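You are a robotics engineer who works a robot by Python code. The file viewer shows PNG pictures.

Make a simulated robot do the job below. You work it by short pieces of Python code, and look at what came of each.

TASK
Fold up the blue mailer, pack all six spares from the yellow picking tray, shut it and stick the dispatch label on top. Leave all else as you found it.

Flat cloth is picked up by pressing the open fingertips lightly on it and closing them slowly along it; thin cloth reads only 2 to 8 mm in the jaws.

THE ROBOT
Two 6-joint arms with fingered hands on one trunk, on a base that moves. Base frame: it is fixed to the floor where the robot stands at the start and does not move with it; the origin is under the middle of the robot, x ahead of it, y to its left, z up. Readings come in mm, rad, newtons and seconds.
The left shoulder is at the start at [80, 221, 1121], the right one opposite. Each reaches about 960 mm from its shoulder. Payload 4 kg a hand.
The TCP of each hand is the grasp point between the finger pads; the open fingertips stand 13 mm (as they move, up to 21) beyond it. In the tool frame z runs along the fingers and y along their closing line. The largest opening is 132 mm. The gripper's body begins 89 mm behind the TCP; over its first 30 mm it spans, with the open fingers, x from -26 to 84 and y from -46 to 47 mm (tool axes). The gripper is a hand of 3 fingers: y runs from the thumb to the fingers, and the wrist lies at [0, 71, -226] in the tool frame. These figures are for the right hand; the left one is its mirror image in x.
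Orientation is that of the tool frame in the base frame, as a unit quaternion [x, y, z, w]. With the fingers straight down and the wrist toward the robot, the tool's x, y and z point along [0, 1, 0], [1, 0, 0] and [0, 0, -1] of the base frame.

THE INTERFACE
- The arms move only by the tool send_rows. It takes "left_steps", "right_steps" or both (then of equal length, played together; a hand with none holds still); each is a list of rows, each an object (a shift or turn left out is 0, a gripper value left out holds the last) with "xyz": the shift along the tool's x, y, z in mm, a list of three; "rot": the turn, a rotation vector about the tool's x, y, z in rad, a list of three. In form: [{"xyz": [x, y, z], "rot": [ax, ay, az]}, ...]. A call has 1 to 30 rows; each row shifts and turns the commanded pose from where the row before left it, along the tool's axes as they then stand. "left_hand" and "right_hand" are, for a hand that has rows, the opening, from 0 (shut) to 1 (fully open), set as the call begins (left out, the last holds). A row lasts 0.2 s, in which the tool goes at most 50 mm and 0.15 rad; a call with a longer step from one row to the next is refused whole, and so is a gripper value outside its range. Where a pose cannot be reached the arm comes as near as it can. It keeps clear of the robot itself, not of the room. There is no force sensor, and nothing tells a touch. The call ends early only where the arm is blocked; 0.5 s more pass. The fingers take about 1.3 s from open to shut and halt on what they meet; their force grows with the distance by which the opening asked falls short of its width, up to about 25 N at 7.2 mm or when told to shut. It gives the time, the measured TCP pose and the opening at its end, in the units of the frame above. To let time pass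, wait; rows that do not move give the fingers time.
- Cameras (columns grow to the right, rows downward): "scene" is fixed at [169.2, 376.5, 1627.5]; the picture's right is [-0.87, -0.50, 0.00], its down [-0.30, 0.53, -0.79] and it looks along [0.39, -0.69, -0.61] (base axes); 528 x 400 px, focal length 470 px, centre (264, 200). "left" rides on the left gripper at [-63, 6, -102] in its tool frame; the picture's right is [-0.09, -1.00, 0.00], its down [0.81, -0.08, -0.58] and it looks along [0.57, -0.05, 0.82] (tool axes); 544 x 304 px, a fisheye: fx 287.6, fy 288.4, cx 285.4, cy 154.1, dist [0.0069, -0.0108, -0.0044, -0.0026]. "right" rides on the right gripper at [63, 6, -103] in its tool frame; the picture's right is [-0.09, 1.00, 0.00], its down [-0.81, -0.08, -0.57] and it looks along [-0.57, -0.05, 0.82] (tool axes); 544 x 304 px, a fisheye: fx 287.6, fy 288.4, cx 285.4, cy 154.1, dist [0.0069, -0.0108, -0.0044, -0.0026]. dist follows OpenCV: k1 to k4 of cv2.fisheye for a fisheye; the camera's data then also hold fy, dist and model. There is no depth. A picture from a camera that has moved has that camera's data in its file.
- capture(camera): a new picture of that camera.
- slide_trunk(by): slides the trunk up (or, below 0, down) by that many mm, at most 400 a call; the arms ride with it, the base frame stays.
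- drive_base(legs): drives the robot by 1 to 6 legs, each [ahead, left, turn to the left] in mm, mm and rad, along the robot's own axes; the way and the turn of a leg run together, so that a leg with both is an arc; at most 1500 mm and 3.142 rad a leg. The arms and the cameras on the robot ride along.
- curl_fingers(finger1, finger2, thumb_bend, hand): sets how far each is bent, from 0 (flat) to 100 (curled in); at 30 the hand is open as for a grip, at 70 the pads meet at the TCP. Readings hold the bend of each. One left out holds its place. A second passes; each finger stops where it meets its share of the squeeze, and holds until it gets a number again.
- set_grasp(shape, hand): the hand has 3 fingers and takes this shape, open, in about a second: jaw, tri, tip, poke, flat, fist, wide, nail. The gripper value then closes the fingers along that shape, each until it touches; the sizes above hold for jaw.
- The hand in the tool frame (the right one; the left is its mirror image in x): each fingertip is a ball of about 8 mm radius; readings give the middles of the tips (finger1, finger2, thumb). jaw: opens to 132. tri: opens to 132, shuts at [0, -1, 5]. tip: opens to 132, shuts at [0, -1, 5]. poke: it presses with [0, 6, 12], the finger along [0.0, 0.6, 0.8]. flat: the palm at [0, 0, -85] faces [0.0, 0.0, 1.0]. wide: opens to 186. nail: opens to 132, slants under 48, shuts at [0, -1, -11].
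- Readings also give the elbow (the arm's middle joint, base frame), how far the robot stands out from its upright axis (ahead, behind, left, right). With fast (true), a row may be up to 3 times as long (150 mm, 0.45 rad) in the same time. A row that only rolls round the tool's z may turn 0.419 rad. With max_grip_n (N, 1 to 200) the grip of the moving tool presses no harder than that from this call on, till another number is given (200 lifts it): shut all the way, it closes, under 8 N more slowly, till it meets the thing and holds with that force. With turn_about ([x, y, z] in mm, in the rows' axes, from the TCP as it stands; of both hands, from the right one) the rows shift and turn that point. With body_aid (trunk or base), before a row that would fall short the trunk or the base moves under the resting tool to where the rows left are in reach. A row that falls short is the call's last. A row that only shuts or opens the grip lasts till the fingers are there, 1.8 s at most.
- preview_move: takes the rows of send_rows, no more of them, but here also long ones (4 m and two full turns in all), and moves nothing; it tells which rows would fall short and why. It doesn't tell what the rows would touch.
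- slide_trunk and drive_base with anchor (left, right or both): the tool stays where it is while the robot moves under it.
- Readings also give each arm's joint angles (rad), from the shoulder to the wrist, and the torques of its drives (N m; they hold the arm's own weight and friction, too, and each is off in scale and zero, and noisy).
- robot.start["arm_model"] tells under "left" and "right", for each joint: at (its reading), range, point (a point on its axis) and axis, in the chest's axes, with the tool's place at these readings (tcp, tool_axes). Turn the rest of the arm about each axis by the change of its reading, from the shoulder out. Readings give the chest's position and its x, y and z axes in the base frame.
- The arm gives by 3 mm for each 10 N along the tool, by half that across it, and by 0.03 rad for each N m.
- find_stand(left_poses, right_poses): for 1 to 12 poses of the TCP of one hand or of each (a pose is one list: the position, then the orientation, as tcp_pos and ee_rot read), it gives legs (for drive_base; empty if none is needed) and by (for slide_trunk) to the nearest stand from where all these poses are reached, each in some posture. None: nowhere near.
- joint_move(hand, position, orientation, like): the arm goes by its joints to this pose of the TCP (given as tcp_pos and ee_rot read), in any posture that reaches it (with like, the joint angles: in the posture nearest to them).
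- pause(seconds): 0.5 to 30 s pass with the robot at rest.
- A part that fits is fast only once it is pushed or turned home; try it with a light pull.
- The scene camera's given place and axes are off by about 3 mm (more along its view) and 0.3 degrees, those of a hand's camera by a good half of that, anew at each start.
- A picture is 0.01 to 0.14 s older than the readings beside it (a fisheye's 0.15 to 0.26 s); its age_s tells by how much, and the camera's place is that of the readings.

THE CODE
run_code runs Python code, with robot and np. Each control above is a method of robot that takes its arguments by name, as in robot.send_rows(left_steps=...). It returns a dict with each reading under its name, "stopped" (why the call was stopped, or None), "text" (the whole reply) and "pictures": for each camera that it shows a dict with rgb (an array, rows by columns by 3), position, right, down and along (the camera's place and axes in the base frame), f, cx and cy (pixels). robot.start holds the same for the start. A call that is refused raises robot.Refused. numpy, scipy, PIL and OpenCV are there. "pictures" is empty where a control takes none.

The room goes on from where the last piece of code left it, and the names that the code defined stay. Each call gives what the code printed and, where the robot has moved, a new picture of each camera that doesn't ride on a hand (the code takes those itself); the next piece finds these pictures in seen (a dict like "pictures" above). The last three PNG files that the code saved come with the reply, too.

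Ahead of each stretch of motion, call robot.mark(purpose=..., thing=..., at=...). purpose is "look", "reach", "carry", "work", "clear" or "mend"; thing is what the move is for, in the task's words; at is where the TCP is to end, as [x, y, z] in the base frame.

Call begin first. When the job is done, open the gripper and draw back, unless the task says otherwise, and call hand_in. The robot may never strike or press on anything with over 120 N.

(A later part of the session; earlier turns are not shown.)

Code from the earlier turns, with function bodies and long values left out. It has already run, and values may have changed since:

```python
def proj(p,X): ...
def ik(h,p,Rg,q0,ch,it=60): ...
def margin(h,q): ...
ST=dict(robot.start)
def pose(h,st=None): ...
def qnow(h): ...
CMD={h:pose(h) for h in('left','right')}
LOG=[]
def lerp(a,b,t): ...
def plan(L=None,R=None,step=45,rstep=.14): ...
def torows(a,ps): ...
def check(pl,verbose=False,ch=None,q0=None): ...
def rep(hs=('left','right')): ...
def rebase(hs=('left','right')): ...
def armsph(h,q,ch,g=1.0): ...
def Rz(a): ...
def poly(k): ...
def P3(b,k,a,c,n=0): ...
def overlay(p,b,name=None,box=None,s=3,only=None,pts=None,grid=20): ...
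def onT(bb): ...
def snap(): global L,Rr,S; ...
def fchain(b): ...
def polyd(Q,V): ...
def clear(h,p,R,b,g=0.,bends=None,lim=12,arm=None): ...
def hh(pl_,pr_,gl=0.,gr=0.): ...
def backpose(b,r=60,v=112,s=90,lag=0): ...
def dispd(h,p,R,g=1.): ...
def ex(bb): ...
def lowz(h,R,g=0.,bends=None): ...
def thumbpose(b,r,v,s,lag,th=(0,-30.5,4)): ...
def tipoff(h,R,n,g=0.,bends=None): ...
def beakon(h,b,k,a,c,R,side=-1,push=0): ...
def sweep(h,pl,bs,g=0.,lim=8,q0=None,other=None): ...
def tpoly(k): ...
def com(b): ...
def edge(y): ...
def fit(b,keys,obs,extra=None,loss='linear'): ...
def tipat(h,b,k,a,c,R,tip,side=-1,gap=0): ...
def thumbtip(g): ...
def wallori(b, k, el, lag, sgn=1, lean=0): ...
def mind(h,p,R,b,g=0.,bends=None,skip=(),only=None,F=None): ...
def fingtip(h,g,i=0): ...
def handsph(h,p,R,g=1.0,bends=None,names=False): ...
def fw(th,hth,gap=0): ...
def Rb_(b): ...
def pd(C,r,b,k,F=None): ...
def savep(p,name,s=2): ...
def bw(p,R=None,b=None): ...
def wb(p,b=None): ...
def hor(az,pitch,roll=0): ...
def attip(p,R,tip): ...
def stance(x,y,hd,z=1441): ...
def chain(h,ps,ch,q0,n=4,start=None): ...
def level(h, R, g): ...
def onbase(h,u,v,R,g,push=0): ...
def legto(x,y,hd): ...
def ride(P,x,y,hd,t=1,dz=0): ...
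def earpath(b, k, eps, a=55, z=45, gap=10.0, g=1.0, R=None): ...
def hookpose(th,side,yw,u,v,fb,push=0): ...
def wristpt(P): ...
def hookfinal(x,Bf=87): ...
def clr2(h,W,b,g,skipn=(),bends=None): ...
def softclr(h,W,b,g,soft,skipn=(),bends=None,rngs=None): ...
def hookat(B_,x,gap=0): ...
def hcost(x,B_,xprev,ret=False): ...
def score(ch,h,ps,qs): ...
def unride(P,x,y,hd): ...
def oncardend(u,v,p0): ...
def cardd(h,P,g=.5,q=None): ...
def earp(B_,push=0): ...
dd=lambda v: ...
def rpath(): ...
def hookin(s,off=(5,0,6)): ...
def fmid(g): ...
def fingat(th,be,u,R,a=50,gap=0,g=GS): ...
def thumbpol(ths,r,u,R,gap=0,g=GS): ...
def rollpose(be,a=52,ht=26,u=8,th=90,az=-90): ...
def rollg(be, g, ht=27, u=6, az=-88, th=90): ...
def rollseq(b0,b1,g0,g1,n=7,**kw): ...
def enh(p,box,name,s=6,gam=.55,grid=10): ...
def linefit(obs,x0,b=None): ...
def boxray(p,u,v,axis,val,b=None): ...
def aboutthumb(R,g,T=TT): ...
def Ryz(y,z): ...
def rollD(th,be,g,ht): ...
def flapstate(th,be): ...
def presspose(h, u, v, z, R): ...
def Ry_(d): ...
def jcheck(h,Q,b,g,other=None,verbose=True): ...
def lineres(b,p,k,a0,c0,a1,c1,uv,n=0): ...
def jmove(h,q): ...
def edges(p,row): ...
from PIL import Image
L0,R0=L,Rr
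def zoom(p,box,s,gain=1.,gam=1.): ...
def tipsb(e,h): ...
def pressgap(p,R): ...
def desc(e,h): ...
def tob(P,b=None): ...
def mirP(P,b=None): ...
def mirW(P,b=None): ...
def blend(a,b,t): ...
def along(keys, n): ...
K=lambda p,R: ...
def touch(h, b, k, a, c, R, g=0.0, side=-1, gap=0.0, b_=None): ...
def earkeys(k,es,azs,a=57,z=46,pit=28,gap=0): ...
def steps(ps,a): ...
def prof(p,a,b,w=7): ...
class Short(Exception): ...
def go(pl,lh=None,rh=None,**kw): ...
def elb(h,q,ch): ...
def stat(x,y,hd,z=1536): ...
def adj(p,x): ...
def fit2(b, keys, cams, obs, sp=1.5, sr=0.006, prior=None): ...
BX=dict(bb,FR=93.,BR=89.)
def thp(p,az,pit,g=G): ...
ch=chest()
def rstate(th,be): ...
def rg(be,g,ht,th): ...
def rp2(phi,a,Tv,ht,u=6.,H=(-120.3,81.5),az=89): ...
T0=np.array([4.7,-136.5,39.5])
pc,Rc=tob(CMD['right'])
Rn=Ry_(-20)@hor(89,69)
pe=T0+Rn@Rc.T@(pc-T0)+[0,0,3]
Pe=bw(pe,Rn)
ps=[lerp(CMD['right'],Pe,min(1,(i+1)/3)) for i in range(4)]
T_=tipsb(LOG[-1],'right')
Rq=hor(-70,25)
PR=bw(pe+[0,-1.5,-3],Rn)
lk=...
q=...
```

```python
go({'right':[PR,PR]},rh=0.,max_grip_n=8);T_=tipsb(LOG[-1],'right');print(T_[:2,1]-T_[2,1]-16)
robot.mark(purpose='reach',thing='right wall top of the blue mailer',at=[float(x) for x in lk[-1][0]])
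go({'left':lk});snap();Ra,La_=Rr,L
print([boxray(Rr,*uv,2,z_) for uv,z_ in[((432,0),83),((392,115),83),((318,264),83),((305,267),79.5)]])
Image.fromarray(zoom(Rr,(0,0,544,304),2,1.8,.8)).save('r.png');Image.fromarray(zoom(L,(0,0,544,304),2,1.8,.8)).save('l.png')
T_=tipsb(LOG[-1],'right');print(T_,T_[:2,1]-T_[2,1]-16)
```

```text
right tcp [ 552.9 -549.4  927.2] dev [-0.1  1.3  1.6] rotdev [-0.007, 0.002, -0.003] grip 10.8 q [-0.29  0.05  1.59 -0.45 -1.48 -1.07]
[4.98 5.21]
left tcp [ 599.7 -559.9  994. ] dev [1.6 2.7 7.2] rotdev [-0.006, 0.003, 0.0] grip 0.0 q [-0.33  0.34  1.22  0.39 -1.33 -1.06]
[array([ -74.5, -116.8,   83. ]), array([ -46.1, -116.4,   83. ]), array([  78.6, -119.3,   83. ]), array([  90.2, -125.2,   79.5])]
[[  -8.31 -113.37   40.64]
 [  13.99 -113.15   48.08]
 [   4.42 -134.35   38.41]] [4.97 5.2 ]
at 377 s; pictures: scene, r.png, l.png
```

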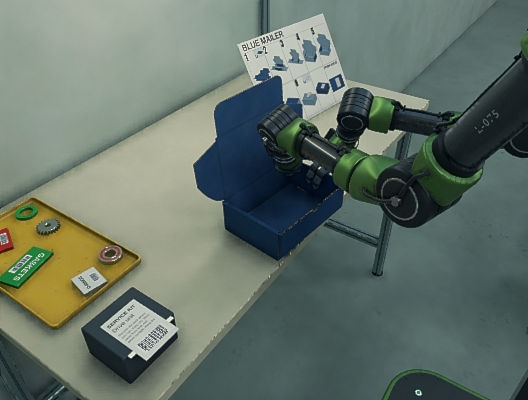

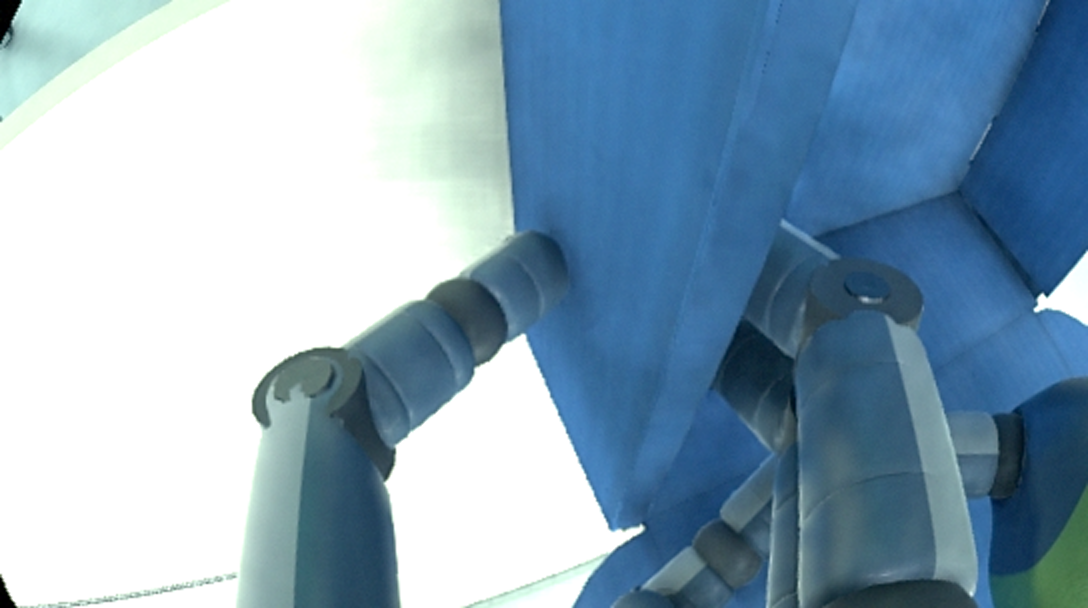

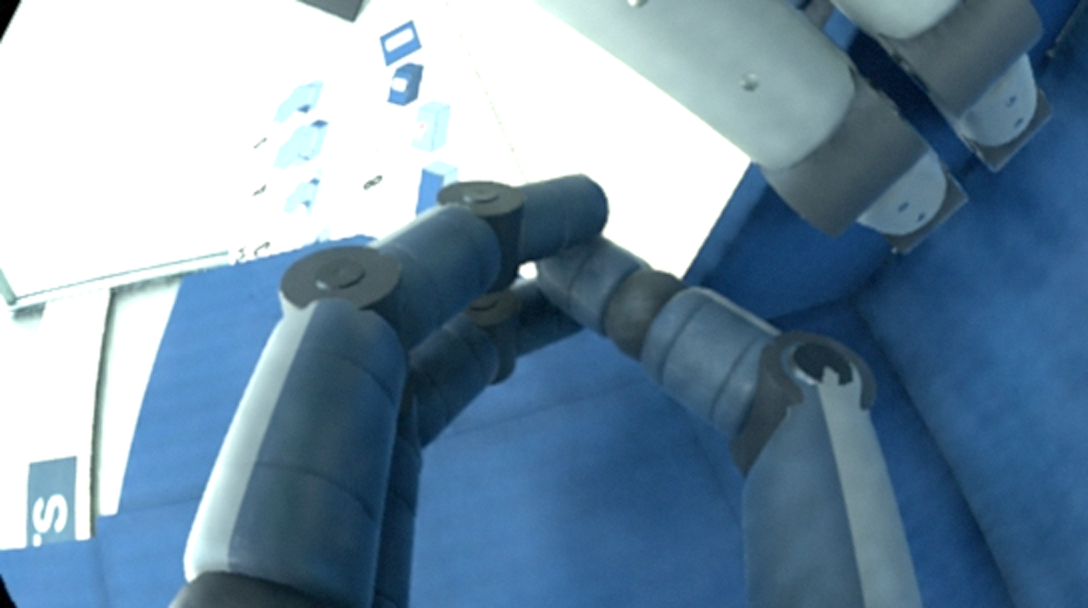

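```python
rebase(['left']);print(wb(CMD['left'][0]))
pl=plan(L=[bw([50,-130.5,82],Rq)]*2,step=7)
robot.mark(purpose='work',thing='right wall top of the blue mailer',at=[float(x) for x in pl['left'][-1][0]])
go(pl);snap();print(ST['left_fingertips'],wb(pose('left')[0]));rep(['right'])
a=np.hstack([Ra['rgb'][0:304,230:490],Rr['rgb'][0:304,230:490]]);Image.fromarray((np.clip(a/130.,0,1)**.7*255).astype(np.uint8)).resize((1300,760),Image.BICUBIC).save('a.png')
Image.fromarray(zoom(L,(0,0,544,304),2,1.8,.8)).save('l.png')
```

```text
[  51.09 -127.05  111.2 ]
left tcp [ 597.3 -564.   972.4] dev [-0.7 -0.9  7.6] rotdev [-0.009, -0.001, 0.001] grip 0.0 q [-0.34  0.36  1.13  0.39 -1.26 -1.09]
[[-12.0, 2.5, 4.3], [12.8, 1.9, 4.4], [-0.1, 5.7, -0.6]] [  49.51 -131.53   89.6 ]
right tcp [ 550.1 -549.5  926.5] dev [-2.9  1.2  0.9] rotdev [-0.007, 0.002, -0.003] grip 10.0 q [-0.28  0.05  1.59 -0.45 -1.47 -1.07]
at 382 s; pictures: scene, a.png, l.png
```

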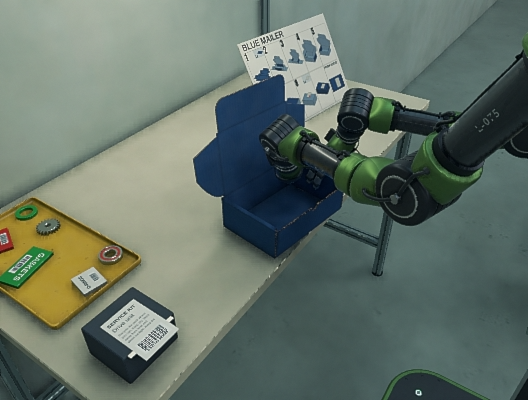

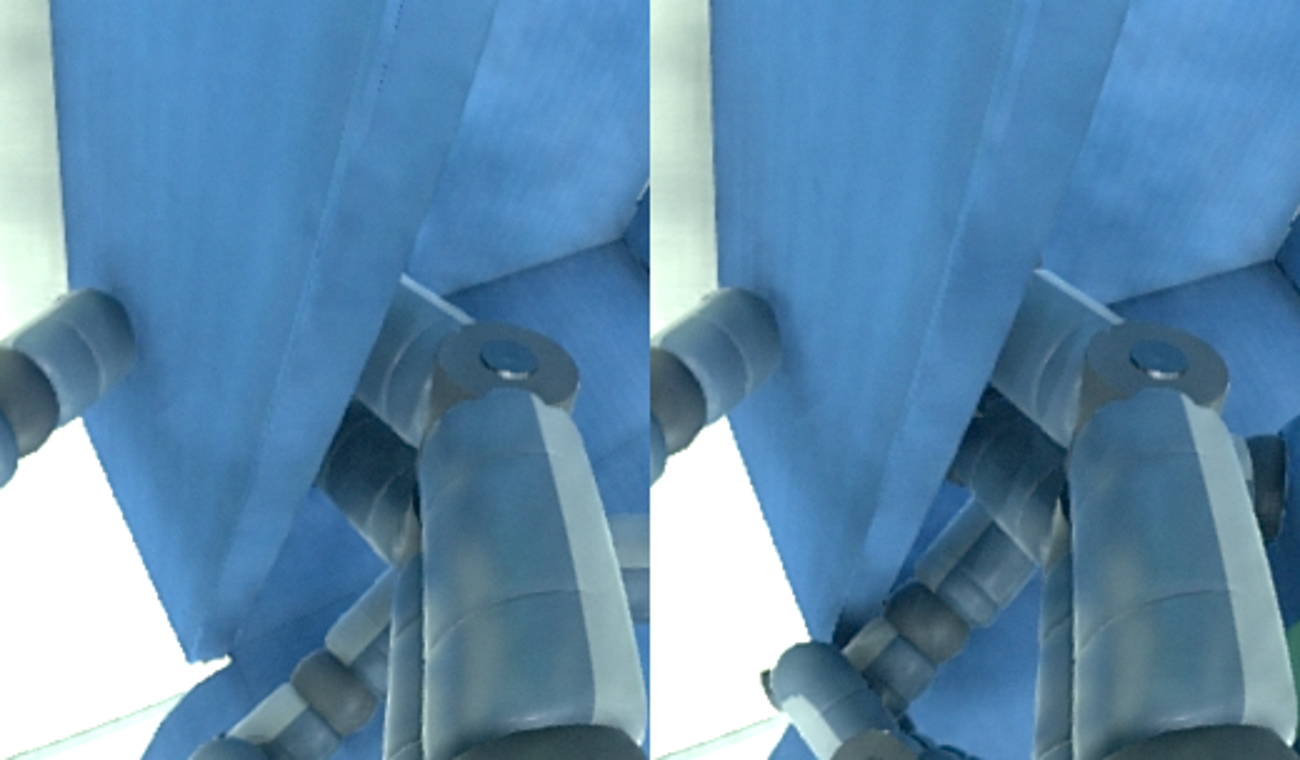

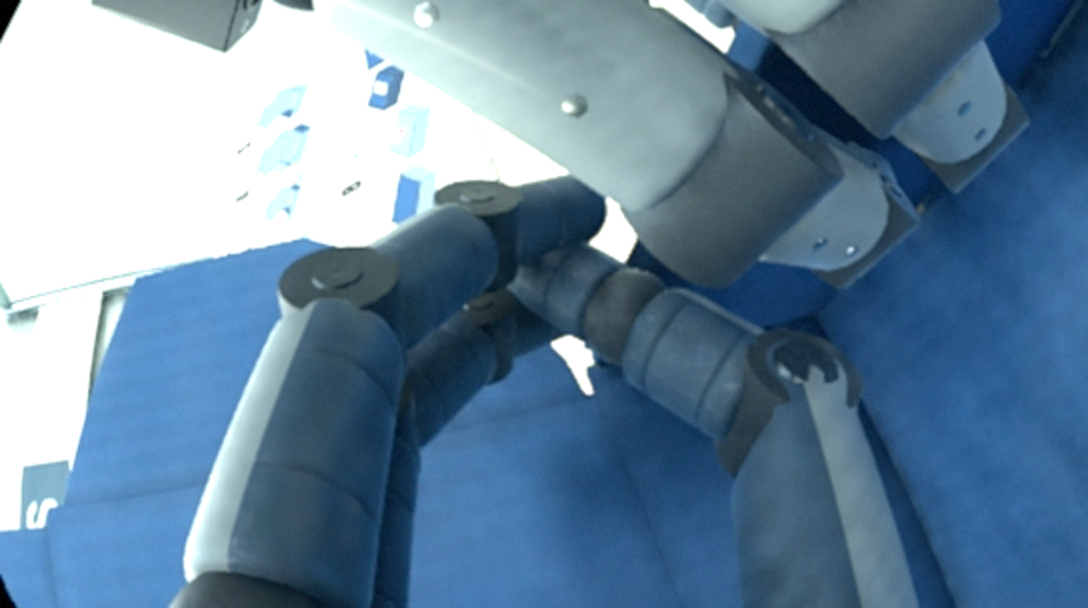

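```python
Rb_,Lb_=Rr,L
go(plan(L=[bw([50,-130.5,76],Rq)]*2,step=3.1));snap();print(ST['left_fingertips'],wb(pose('left')[0]));rep(['right'])
a=np.hstack([Ra['rgb'][0:304,230:490],Rr['rgb'][0:304,230:490]]);Image.fromarray((np.clip(a/130.,0,1)**.7*255).astype(np.uint8)).resize((1300,760),Image.BICUBIC).save('a.png')
Image.fromarray(np.hstack([zoom(Lb_,(494,0,544,50),12,2.5,.8),zoom(L,(494,0,544,50),12,2.5,.8)])).save('l.png')
```

```text
left tcp [ 598.6 -563.   966.5] dev [0.6 0.1 7.7] rotdev [-0.01, -0.006, 0.001] grip 0.0 q [-0.34  0.36  1.1   0.4  -1.24 -1.1 ]
[[-11.9, -1.9, 4.7], [12.8, 1.9, 4.4], [0.7, 8.9, -4.6]] [  50.6  -130.31   83.7 ]
right tcp [ 550.6 -549.5  926.6] dev [-2.4  1.2  1. ] rotdev [-0.007, 0.001, -0.006] grip 8.8 q [-0.28  0.05  1.59 -0.45 -1.47 -1.07]
at 385 s; pictures: scene, a.png, l.png
```

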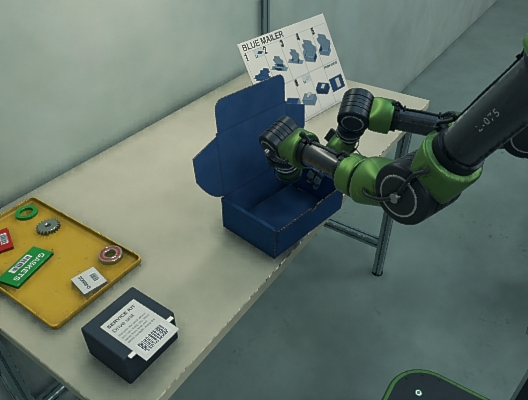

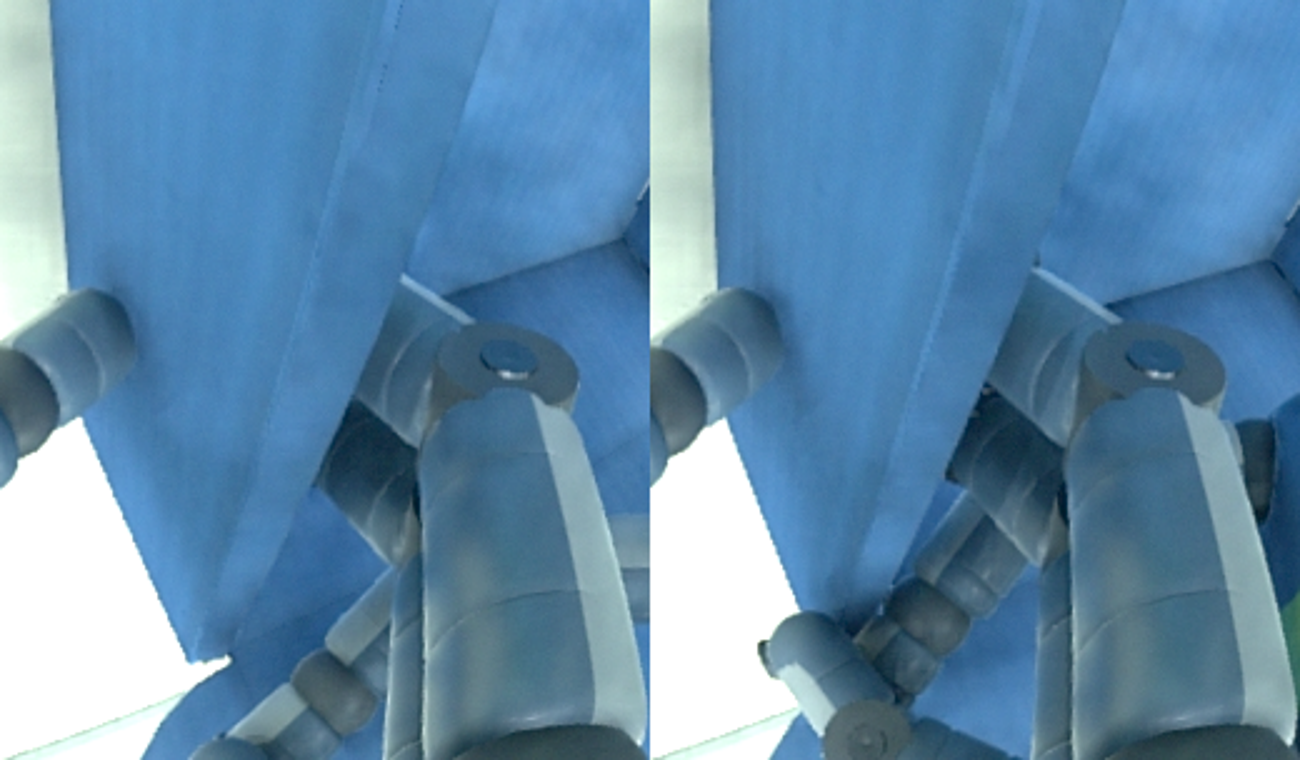

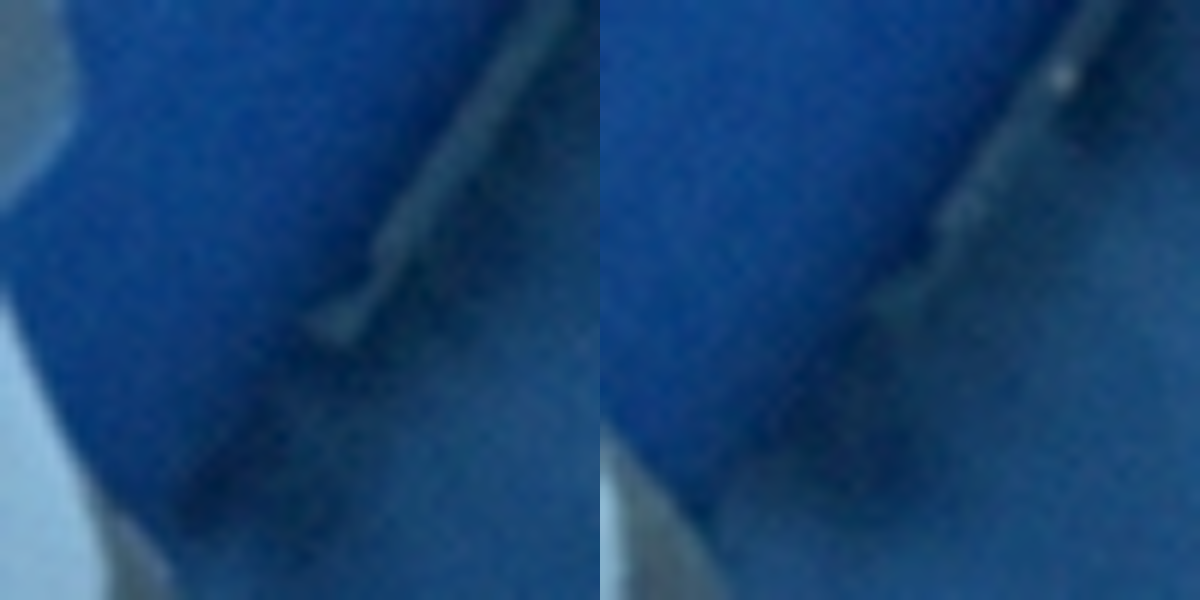

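```python
Rb_,Lb_=Rr,L
go({'right':[PR]*3},rh=0.,max_grip_n=3);snap();print(ST['left_fingertips'],wb(pose('left')[0]));rep(['left'])
a=np.hstack([Rb_['rgb'][0:304,230:490],Rr['rgb'][0:304,230:490]]);Image.fromarray((np.clip(a/130.,0,1)**.7*255).astype(np.uint8)).resize((1300,760),Image.BICUBIC).save('a.png')
Image.fromarray(np.hstack([zoom(Lb_,(494,0,544,50),12,2.5,.8),zoom(L,(494,0,544,50),12,2.5,.8)])).save('l.png')
print(wb(Rr['position']))
for sr in(60,70,80,90,100):
    b_=dict(BX,OR=90,SR=sr,IR=181-sr);u_=np.linspace(-80,-40,200);w=[]
    for k_,a_,n_ in(('OR',78.7,-1.2),('SR',7.5,-1.2),('IR',0,-1.2)):
        uv=proj(Rr,np.array([P3(b_,k_,a_,c,n_) for c in u_]));w.append(round(float(np.interp(5,uv[:,1],uv[:,0])),1))
    print(sr,w,round(max(w[1:])-w[0],1))
```

```text
right tcp [ 550.9 -549.7  927.6] dev [-2.1  1.   2. ] rotdev [-0.007, 0.0, -0.004] grip 9.7 q [-0.28  0.05  1.59 -0.45 -1.47 -1.07]
[[-11.6, -1.5, 3.0], [12.8, 1.9, 4.4], [0.7, 8.9, -4.6]] [  50.72 -130.38   83.5 ]
left tcp [ 598.7 -563.1  966.3] dev [ 0.7 -0.   7.5] rotdev [-0.013, -0.006, 0.001] grip 0.0 q [-0.34  0.36  1.1   0.4  -1.24 -1.1 ]
[ -91.66 -157.29  112.2 ]
60 [377.3, 432.2, 434.1] 56.8
70 [377.3, 429.7, 430.4] 53.1
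80 [377.3, 425.9, 425.7] 48.6
90 [377.3, 421.1, 420.3] 43.8
100 [377.3, 415.5, 414.1] 38.2
at 387 s; pictures: scene, a.png, l.png
```

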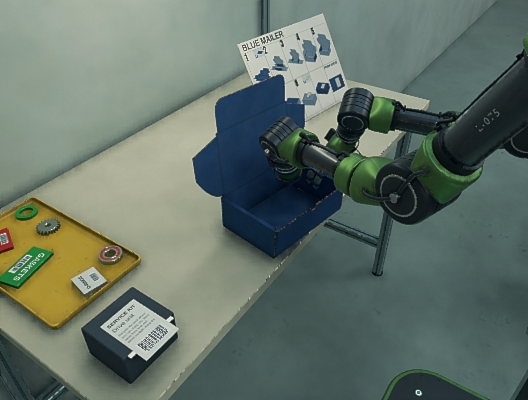

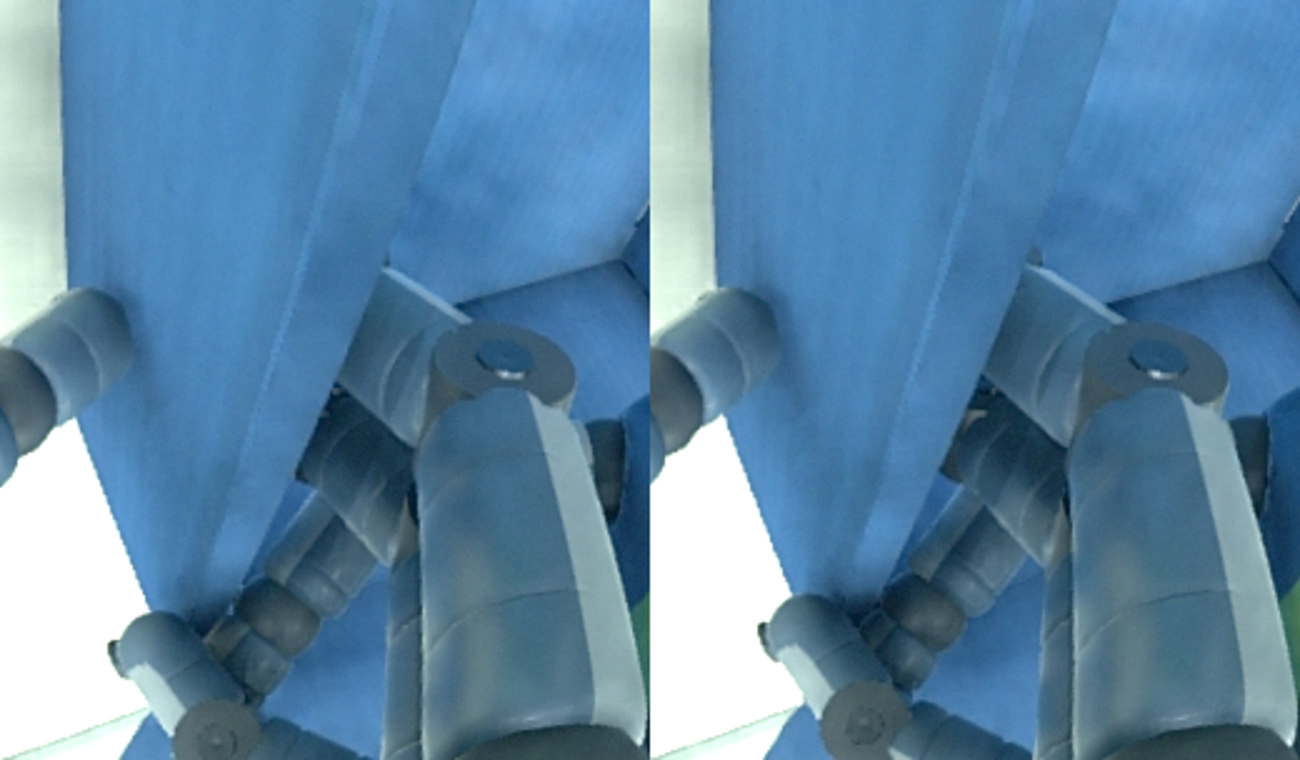

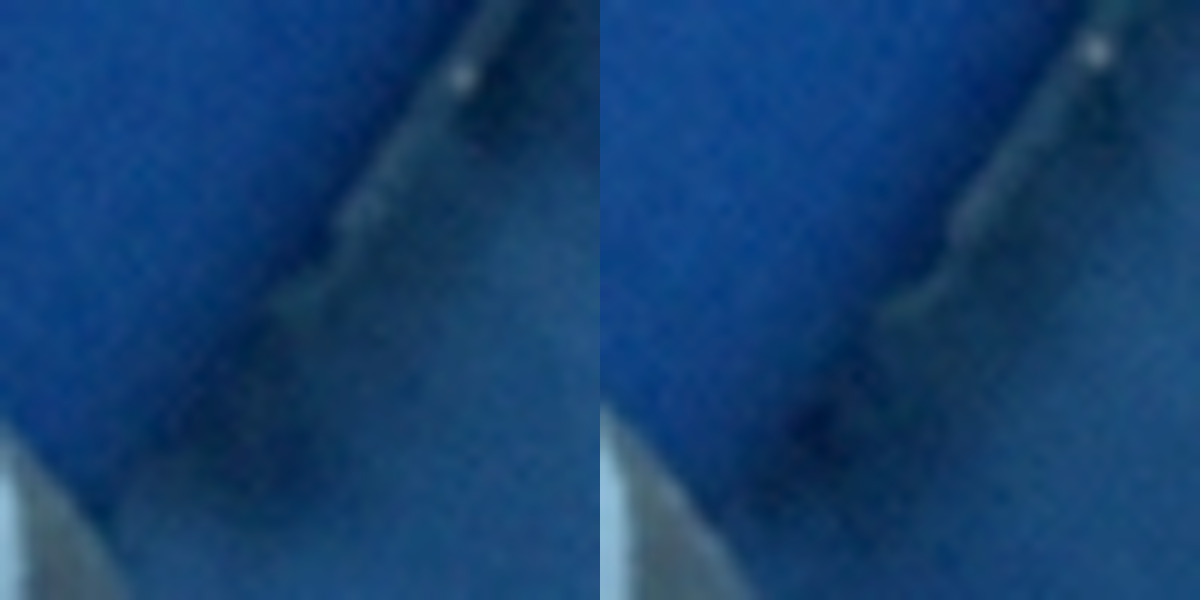

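```python
Rb_,Lb_=Rr,L
go({'right':[PR]},rh=0.22,max_grip_n=200);snap();Rc_,Lc_=Rr,L
pl=plan(L=[bw([50,-130.5,108],Rq),bw([22,-55,112],hor(-72,30))],step=[17,42])
robot.mark(purpose='clear',thing='right wall top of the blue mailer',at=[float(x) for x in pl['left'][-1][0]])
go(pl);snap()
a=np.hstack([Rc_['rgb'][0:304,230:544],Rr['rgb'][0:304,230:544]]);Image.fromarray((np.clip(a/130.,0,1)**.7*255).astype(np.uint8)).resize((1570,760),Image.BICUBIC).save('a.png')
Image.fromarray(np.hstack([zoom(Lb_,(494,0,544,50),12,2.5,.8),zoom(Lc_,(494,0,544,50),12,2.5,.8)])).save('b.png')
Image.fromarray(zoom(L,(0,0,544,304),2,1.8,.8)).save('l.png')
```

```text
right tcp [ 551.1 -549.7  927.3] dev [-1.9  1.   1.7] rotdev [-0.007, 0.0, -0.004] grip 28.4 q [-0.28  0.05  1.59 -0.45 -1.47 -1.07]
left tcp [ 585.6 -483.4  993. ] dev [ 0.8  0.2 -1.8] rotdev [-0.007, -0.002, 0.006] grip 0.0 q [-0.21  0.25  1.38  0.33 -1.49 -1.17]
at 392 s; pictures: scene, a.png, b.png, l.png
```

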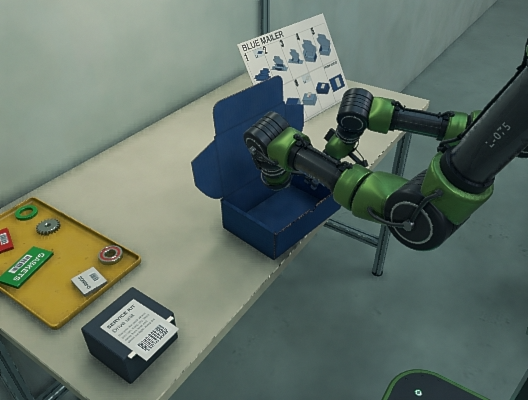

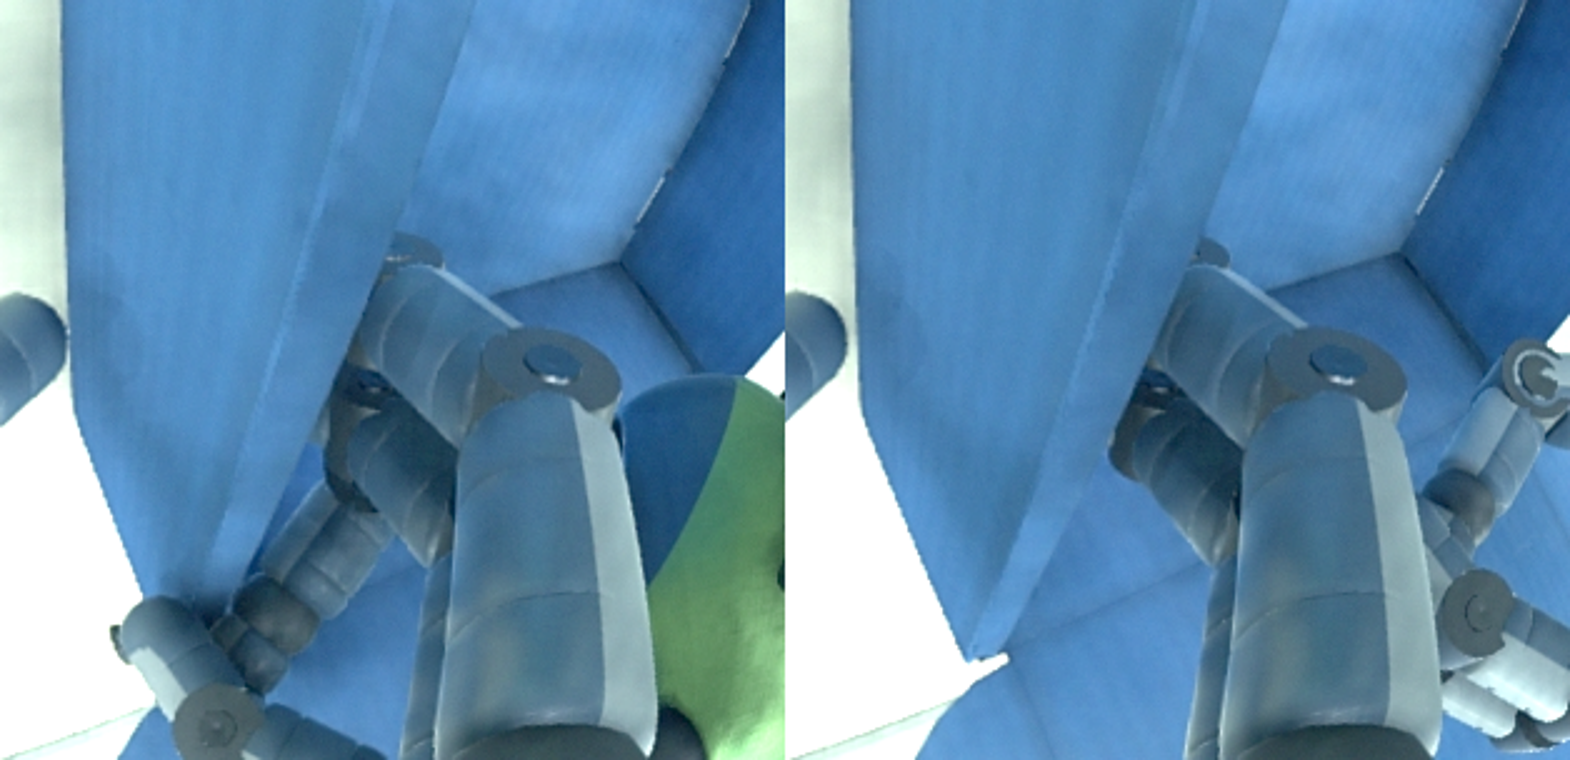

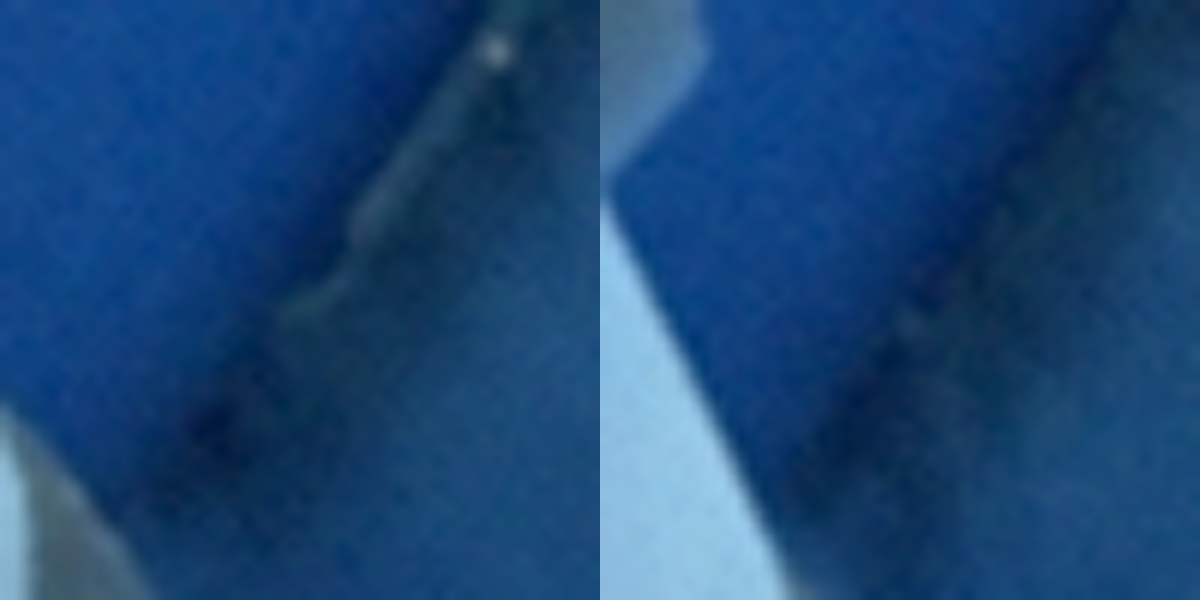

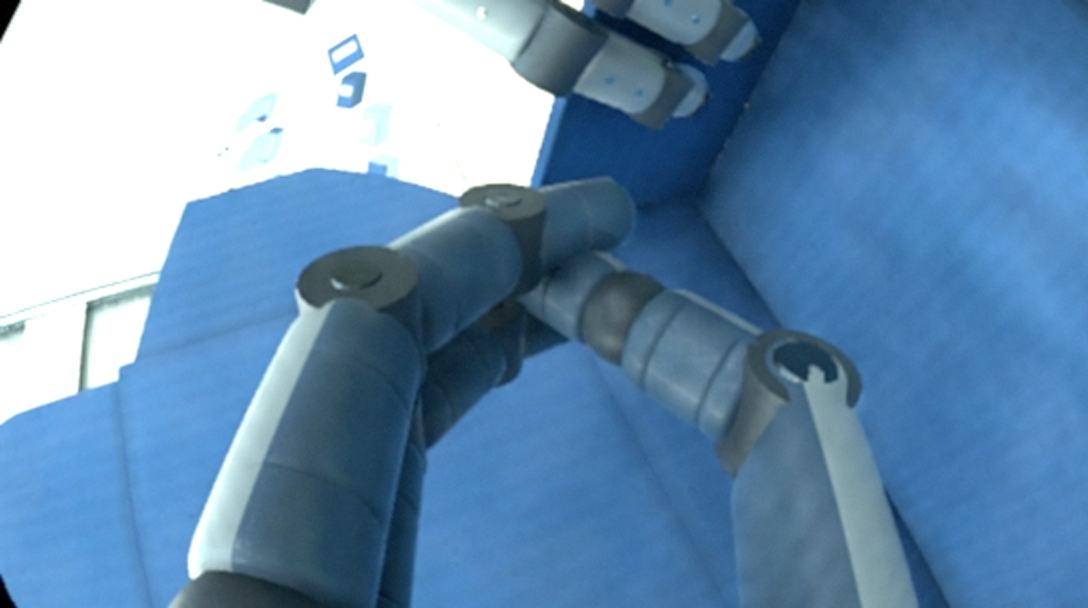

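```python
Image.fromarray(np.hstack([zoom(L,(340,25,400,105),10,2.5,.8),zoom(Rr,(465,35,525,115),10,2.5,.8)])).save('a.png')
print(wb(L['position']),wb(Rr['position']))
print(boxray(L,349,98,2,1.2),boxray(L,374,52,2,1.2),boxray(Rr,476,101,2,1.2),boxray(Rr,488,78,2,1.2))
overlay(S,BX,'c.png',box=(180,60,390,280),s=5)
```

```text
[-64.86   7.04 165.  ] [ -90.25 -157.23  111.1 ]
[  73.3 -117.4    1.2] [  24.3 -116.1    1.2] [ 88.5 117.1   1.2] [ 53.5 113.5   1.2]
at 392 s; pictures: a.png, c.png
```

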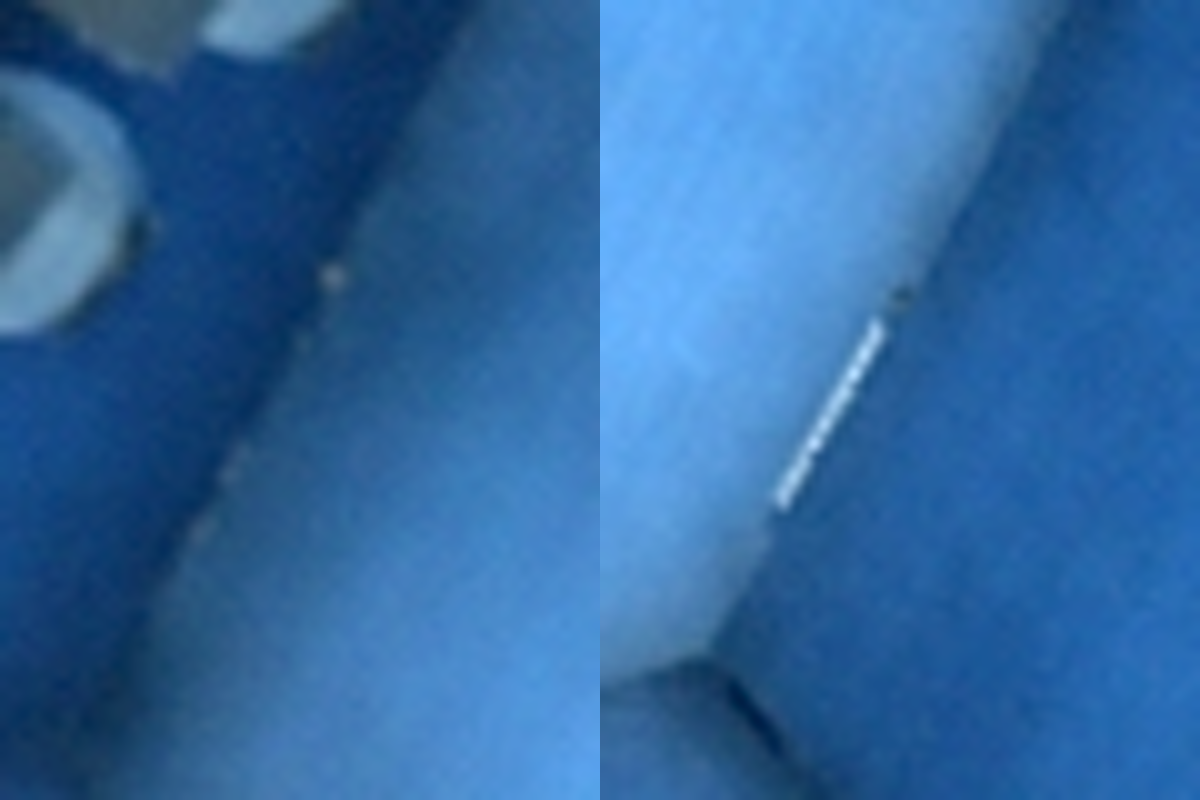

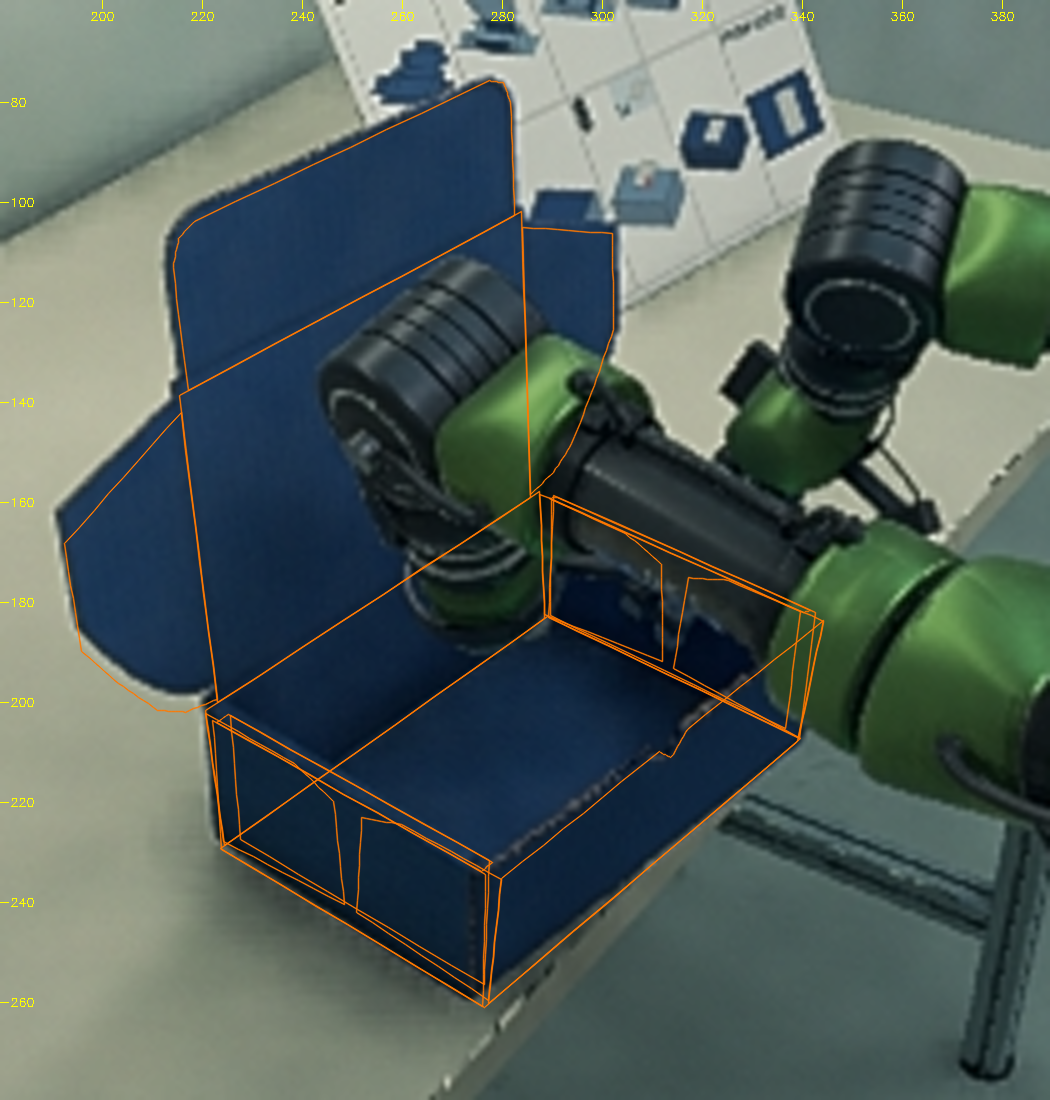

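```python
BX.update(SR=90,IR=91,F=88.5)
Rq=hor(-90,45)
def zcontact(h,p,R,v,z):
    C,r_=handsph(h,np.array(p,float),R,0.);t=np.linspace(0,len(C)-1,2000);m=t>=len(C)-12
    Cd=np.stack([np.interp(t[m],np.arange(len(C)),C[:,k]) for k in range(3)],1);rd=np.interp(t[m],np.arange(len(C)),r_)
    return (np.hypot(Cd[:,1]-v,Cd[:,2]-z)-rd).min()
for z_ in(86,88,90,92):print(z_,zcontact('left',[0,75,z_],Rq,118.5,81).round(1),zcontact('left',[0,75,z_],Rq,128,79.5).round(1))
lk=along([CMD['left'],bw([5,30,116],hor(-85,41)),bw([0,75,100],Rq)],5)
print([clear('left',*P,BX,0.,lim=12) for P in lk],steps(lk,CMD['left']))
pl={'left':lk+[bw([0,75,z_],Rq) for z_ in(90,83,77,73,73)]};check(pl)
robot.mark(purpose='work',thing='left wall top of the blue mailer',at=[float(x) for x in pl['left'][-1][0]])
Ra=Rr;go(pl);snap();print(ST['left_fingertips'],wb(pose('left')[0]))
Image.fromarray(np.hstack([zoom(Ra,(465,0,544,115),7,2.5,.8),zoom(Rr,(465,0,544,115),7,2.5,.8)])).save('a.png')
Image.fromarray(zoom(L,(0,0,544,304),2,1.8,.8)).save('l.png')
```

```text
86 -3.5 0.0
88 -1.6 2.0
90 0.4 3.9
92 2.3 5.9
[[], [], [], [], ['SL:thm 11o', 'IL:thm 11o']] (np.float64(27.4), np.float64(0.091))
left rows 10 margin 0.32 err 0.1 jump 0.10 |q6|min 1.57 elbow zmin 1186 q [-0.04  0.34  1.25  0.09 -1.6  -1.66]
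left tcp [ 589.  -349.8  966. ] dev [ 1.3  2.  10.2] rotdev [0.037, -0.021, 0.013] grip 0.0 q [-0.05  0.34  1.3   0.05 -1.62 -1.64]
[[-11.8, 1.6, 4.4], [11.5, 3.2, 5.0], [-0.3, 8.1, -1.3]] [ 0.86 77.23 83.2 ]
at 398 s; pictures: scene, a.png, l.png
```

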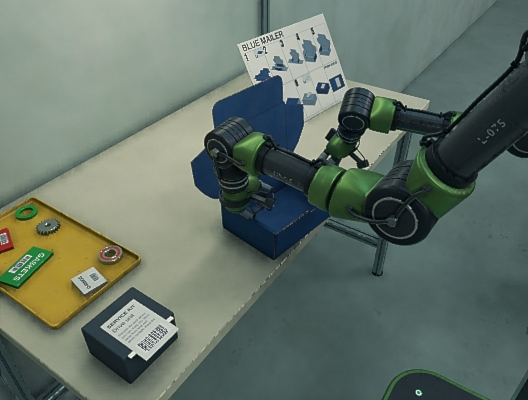

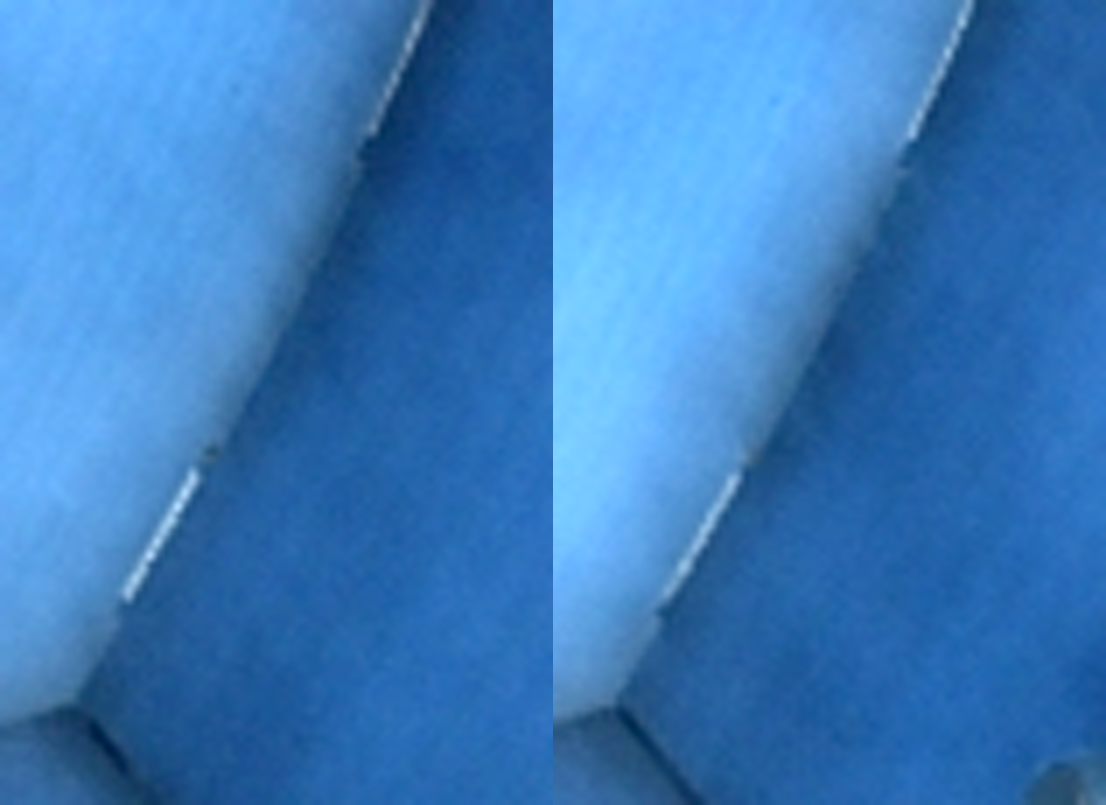

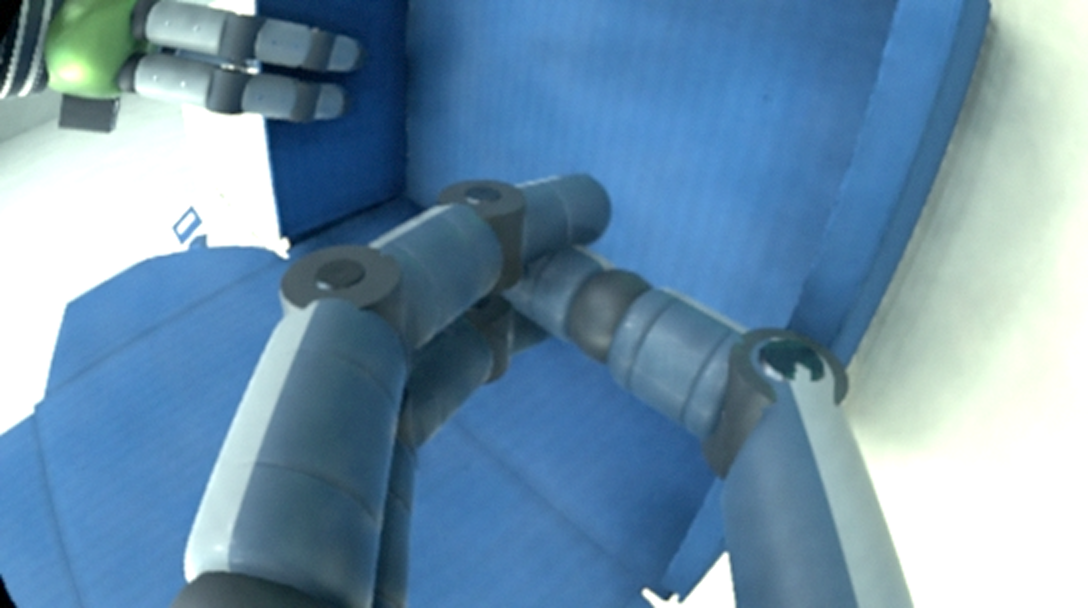

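```python
Bo=dict(BX,x=597.6,y=-419.5,yaw=12.3)
for dv in(0,-2.4):
  Bq=dict(Bo,x=Bo['x']-dv*np.sin(np.radians(12.3)),y=Bo['y']+dv*np.cos(np.radians(12.3)));print(wb(L0['position'],Bq))
  for sl in(50,60,70,80,90,100):
    b_=dict(Bq,OL=90,SL=sl,IL=181-sl);u_=np.linspace(80,40,200);w=[]
    for k_,a_,n_ in(('OL',0,-1.2),('OL',78.7,-1.2),('SL',7.5,-1.2),('IL',0,-1.2)):
        uv=proj(L0,np.array([P3(b_,k_,a_,c,n_) for c in (u_ if a_ or k_!='OL' else np.linspace(150,0,200))]));w.append(round(float(np.interp(20,uv[:,1],uv[:,0])),1))
    print(sl,w,round(w[1]-min(w[2:]),1))
enh(L0,(100,0,340,120),'a.png',s=5,gam=1.5)
enh(L,(380,0,520,304),'b.png',s=3,gam=1.5)
enh(Rr,(450,0,544,180),'c.png',s=6,gam=1.)
```

```text
[-88.94 146.   104.1 ]
50 [321.6, 203.4, 124.6, 119.8] 83.6
60 [321.6, 203.4, 126.0, 123.1] 80.3
70 [321.6, 203.4, 129.4, 128.0] 75.4
80 [321.6, 203.4, 134.4, 134.2] 69.2
90 [321.6, 203.4, 140.6, 141.4] 62.8
100 [321.6, 203.4, 148.0, 149.3] 55.4
[-88.94 148.4  104.1 ]
50 [315.7, 186.5, 110.4, 106.7] 79.8
60 [315.7, 186.5, 112.3, 110.3] 76.2
70 [315.7, 186.5, 116.1, 115.4] 71.1
80 [315.7, 186.5, 121.3, 121.7] 65.2
90 [315.7, 186.5, 127.7, 129.0] 58.8
100 [315.7, 186.5, 135.2, 137.0] 51.3
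at 398 s; pictures: a.png, b.png, c.png
```

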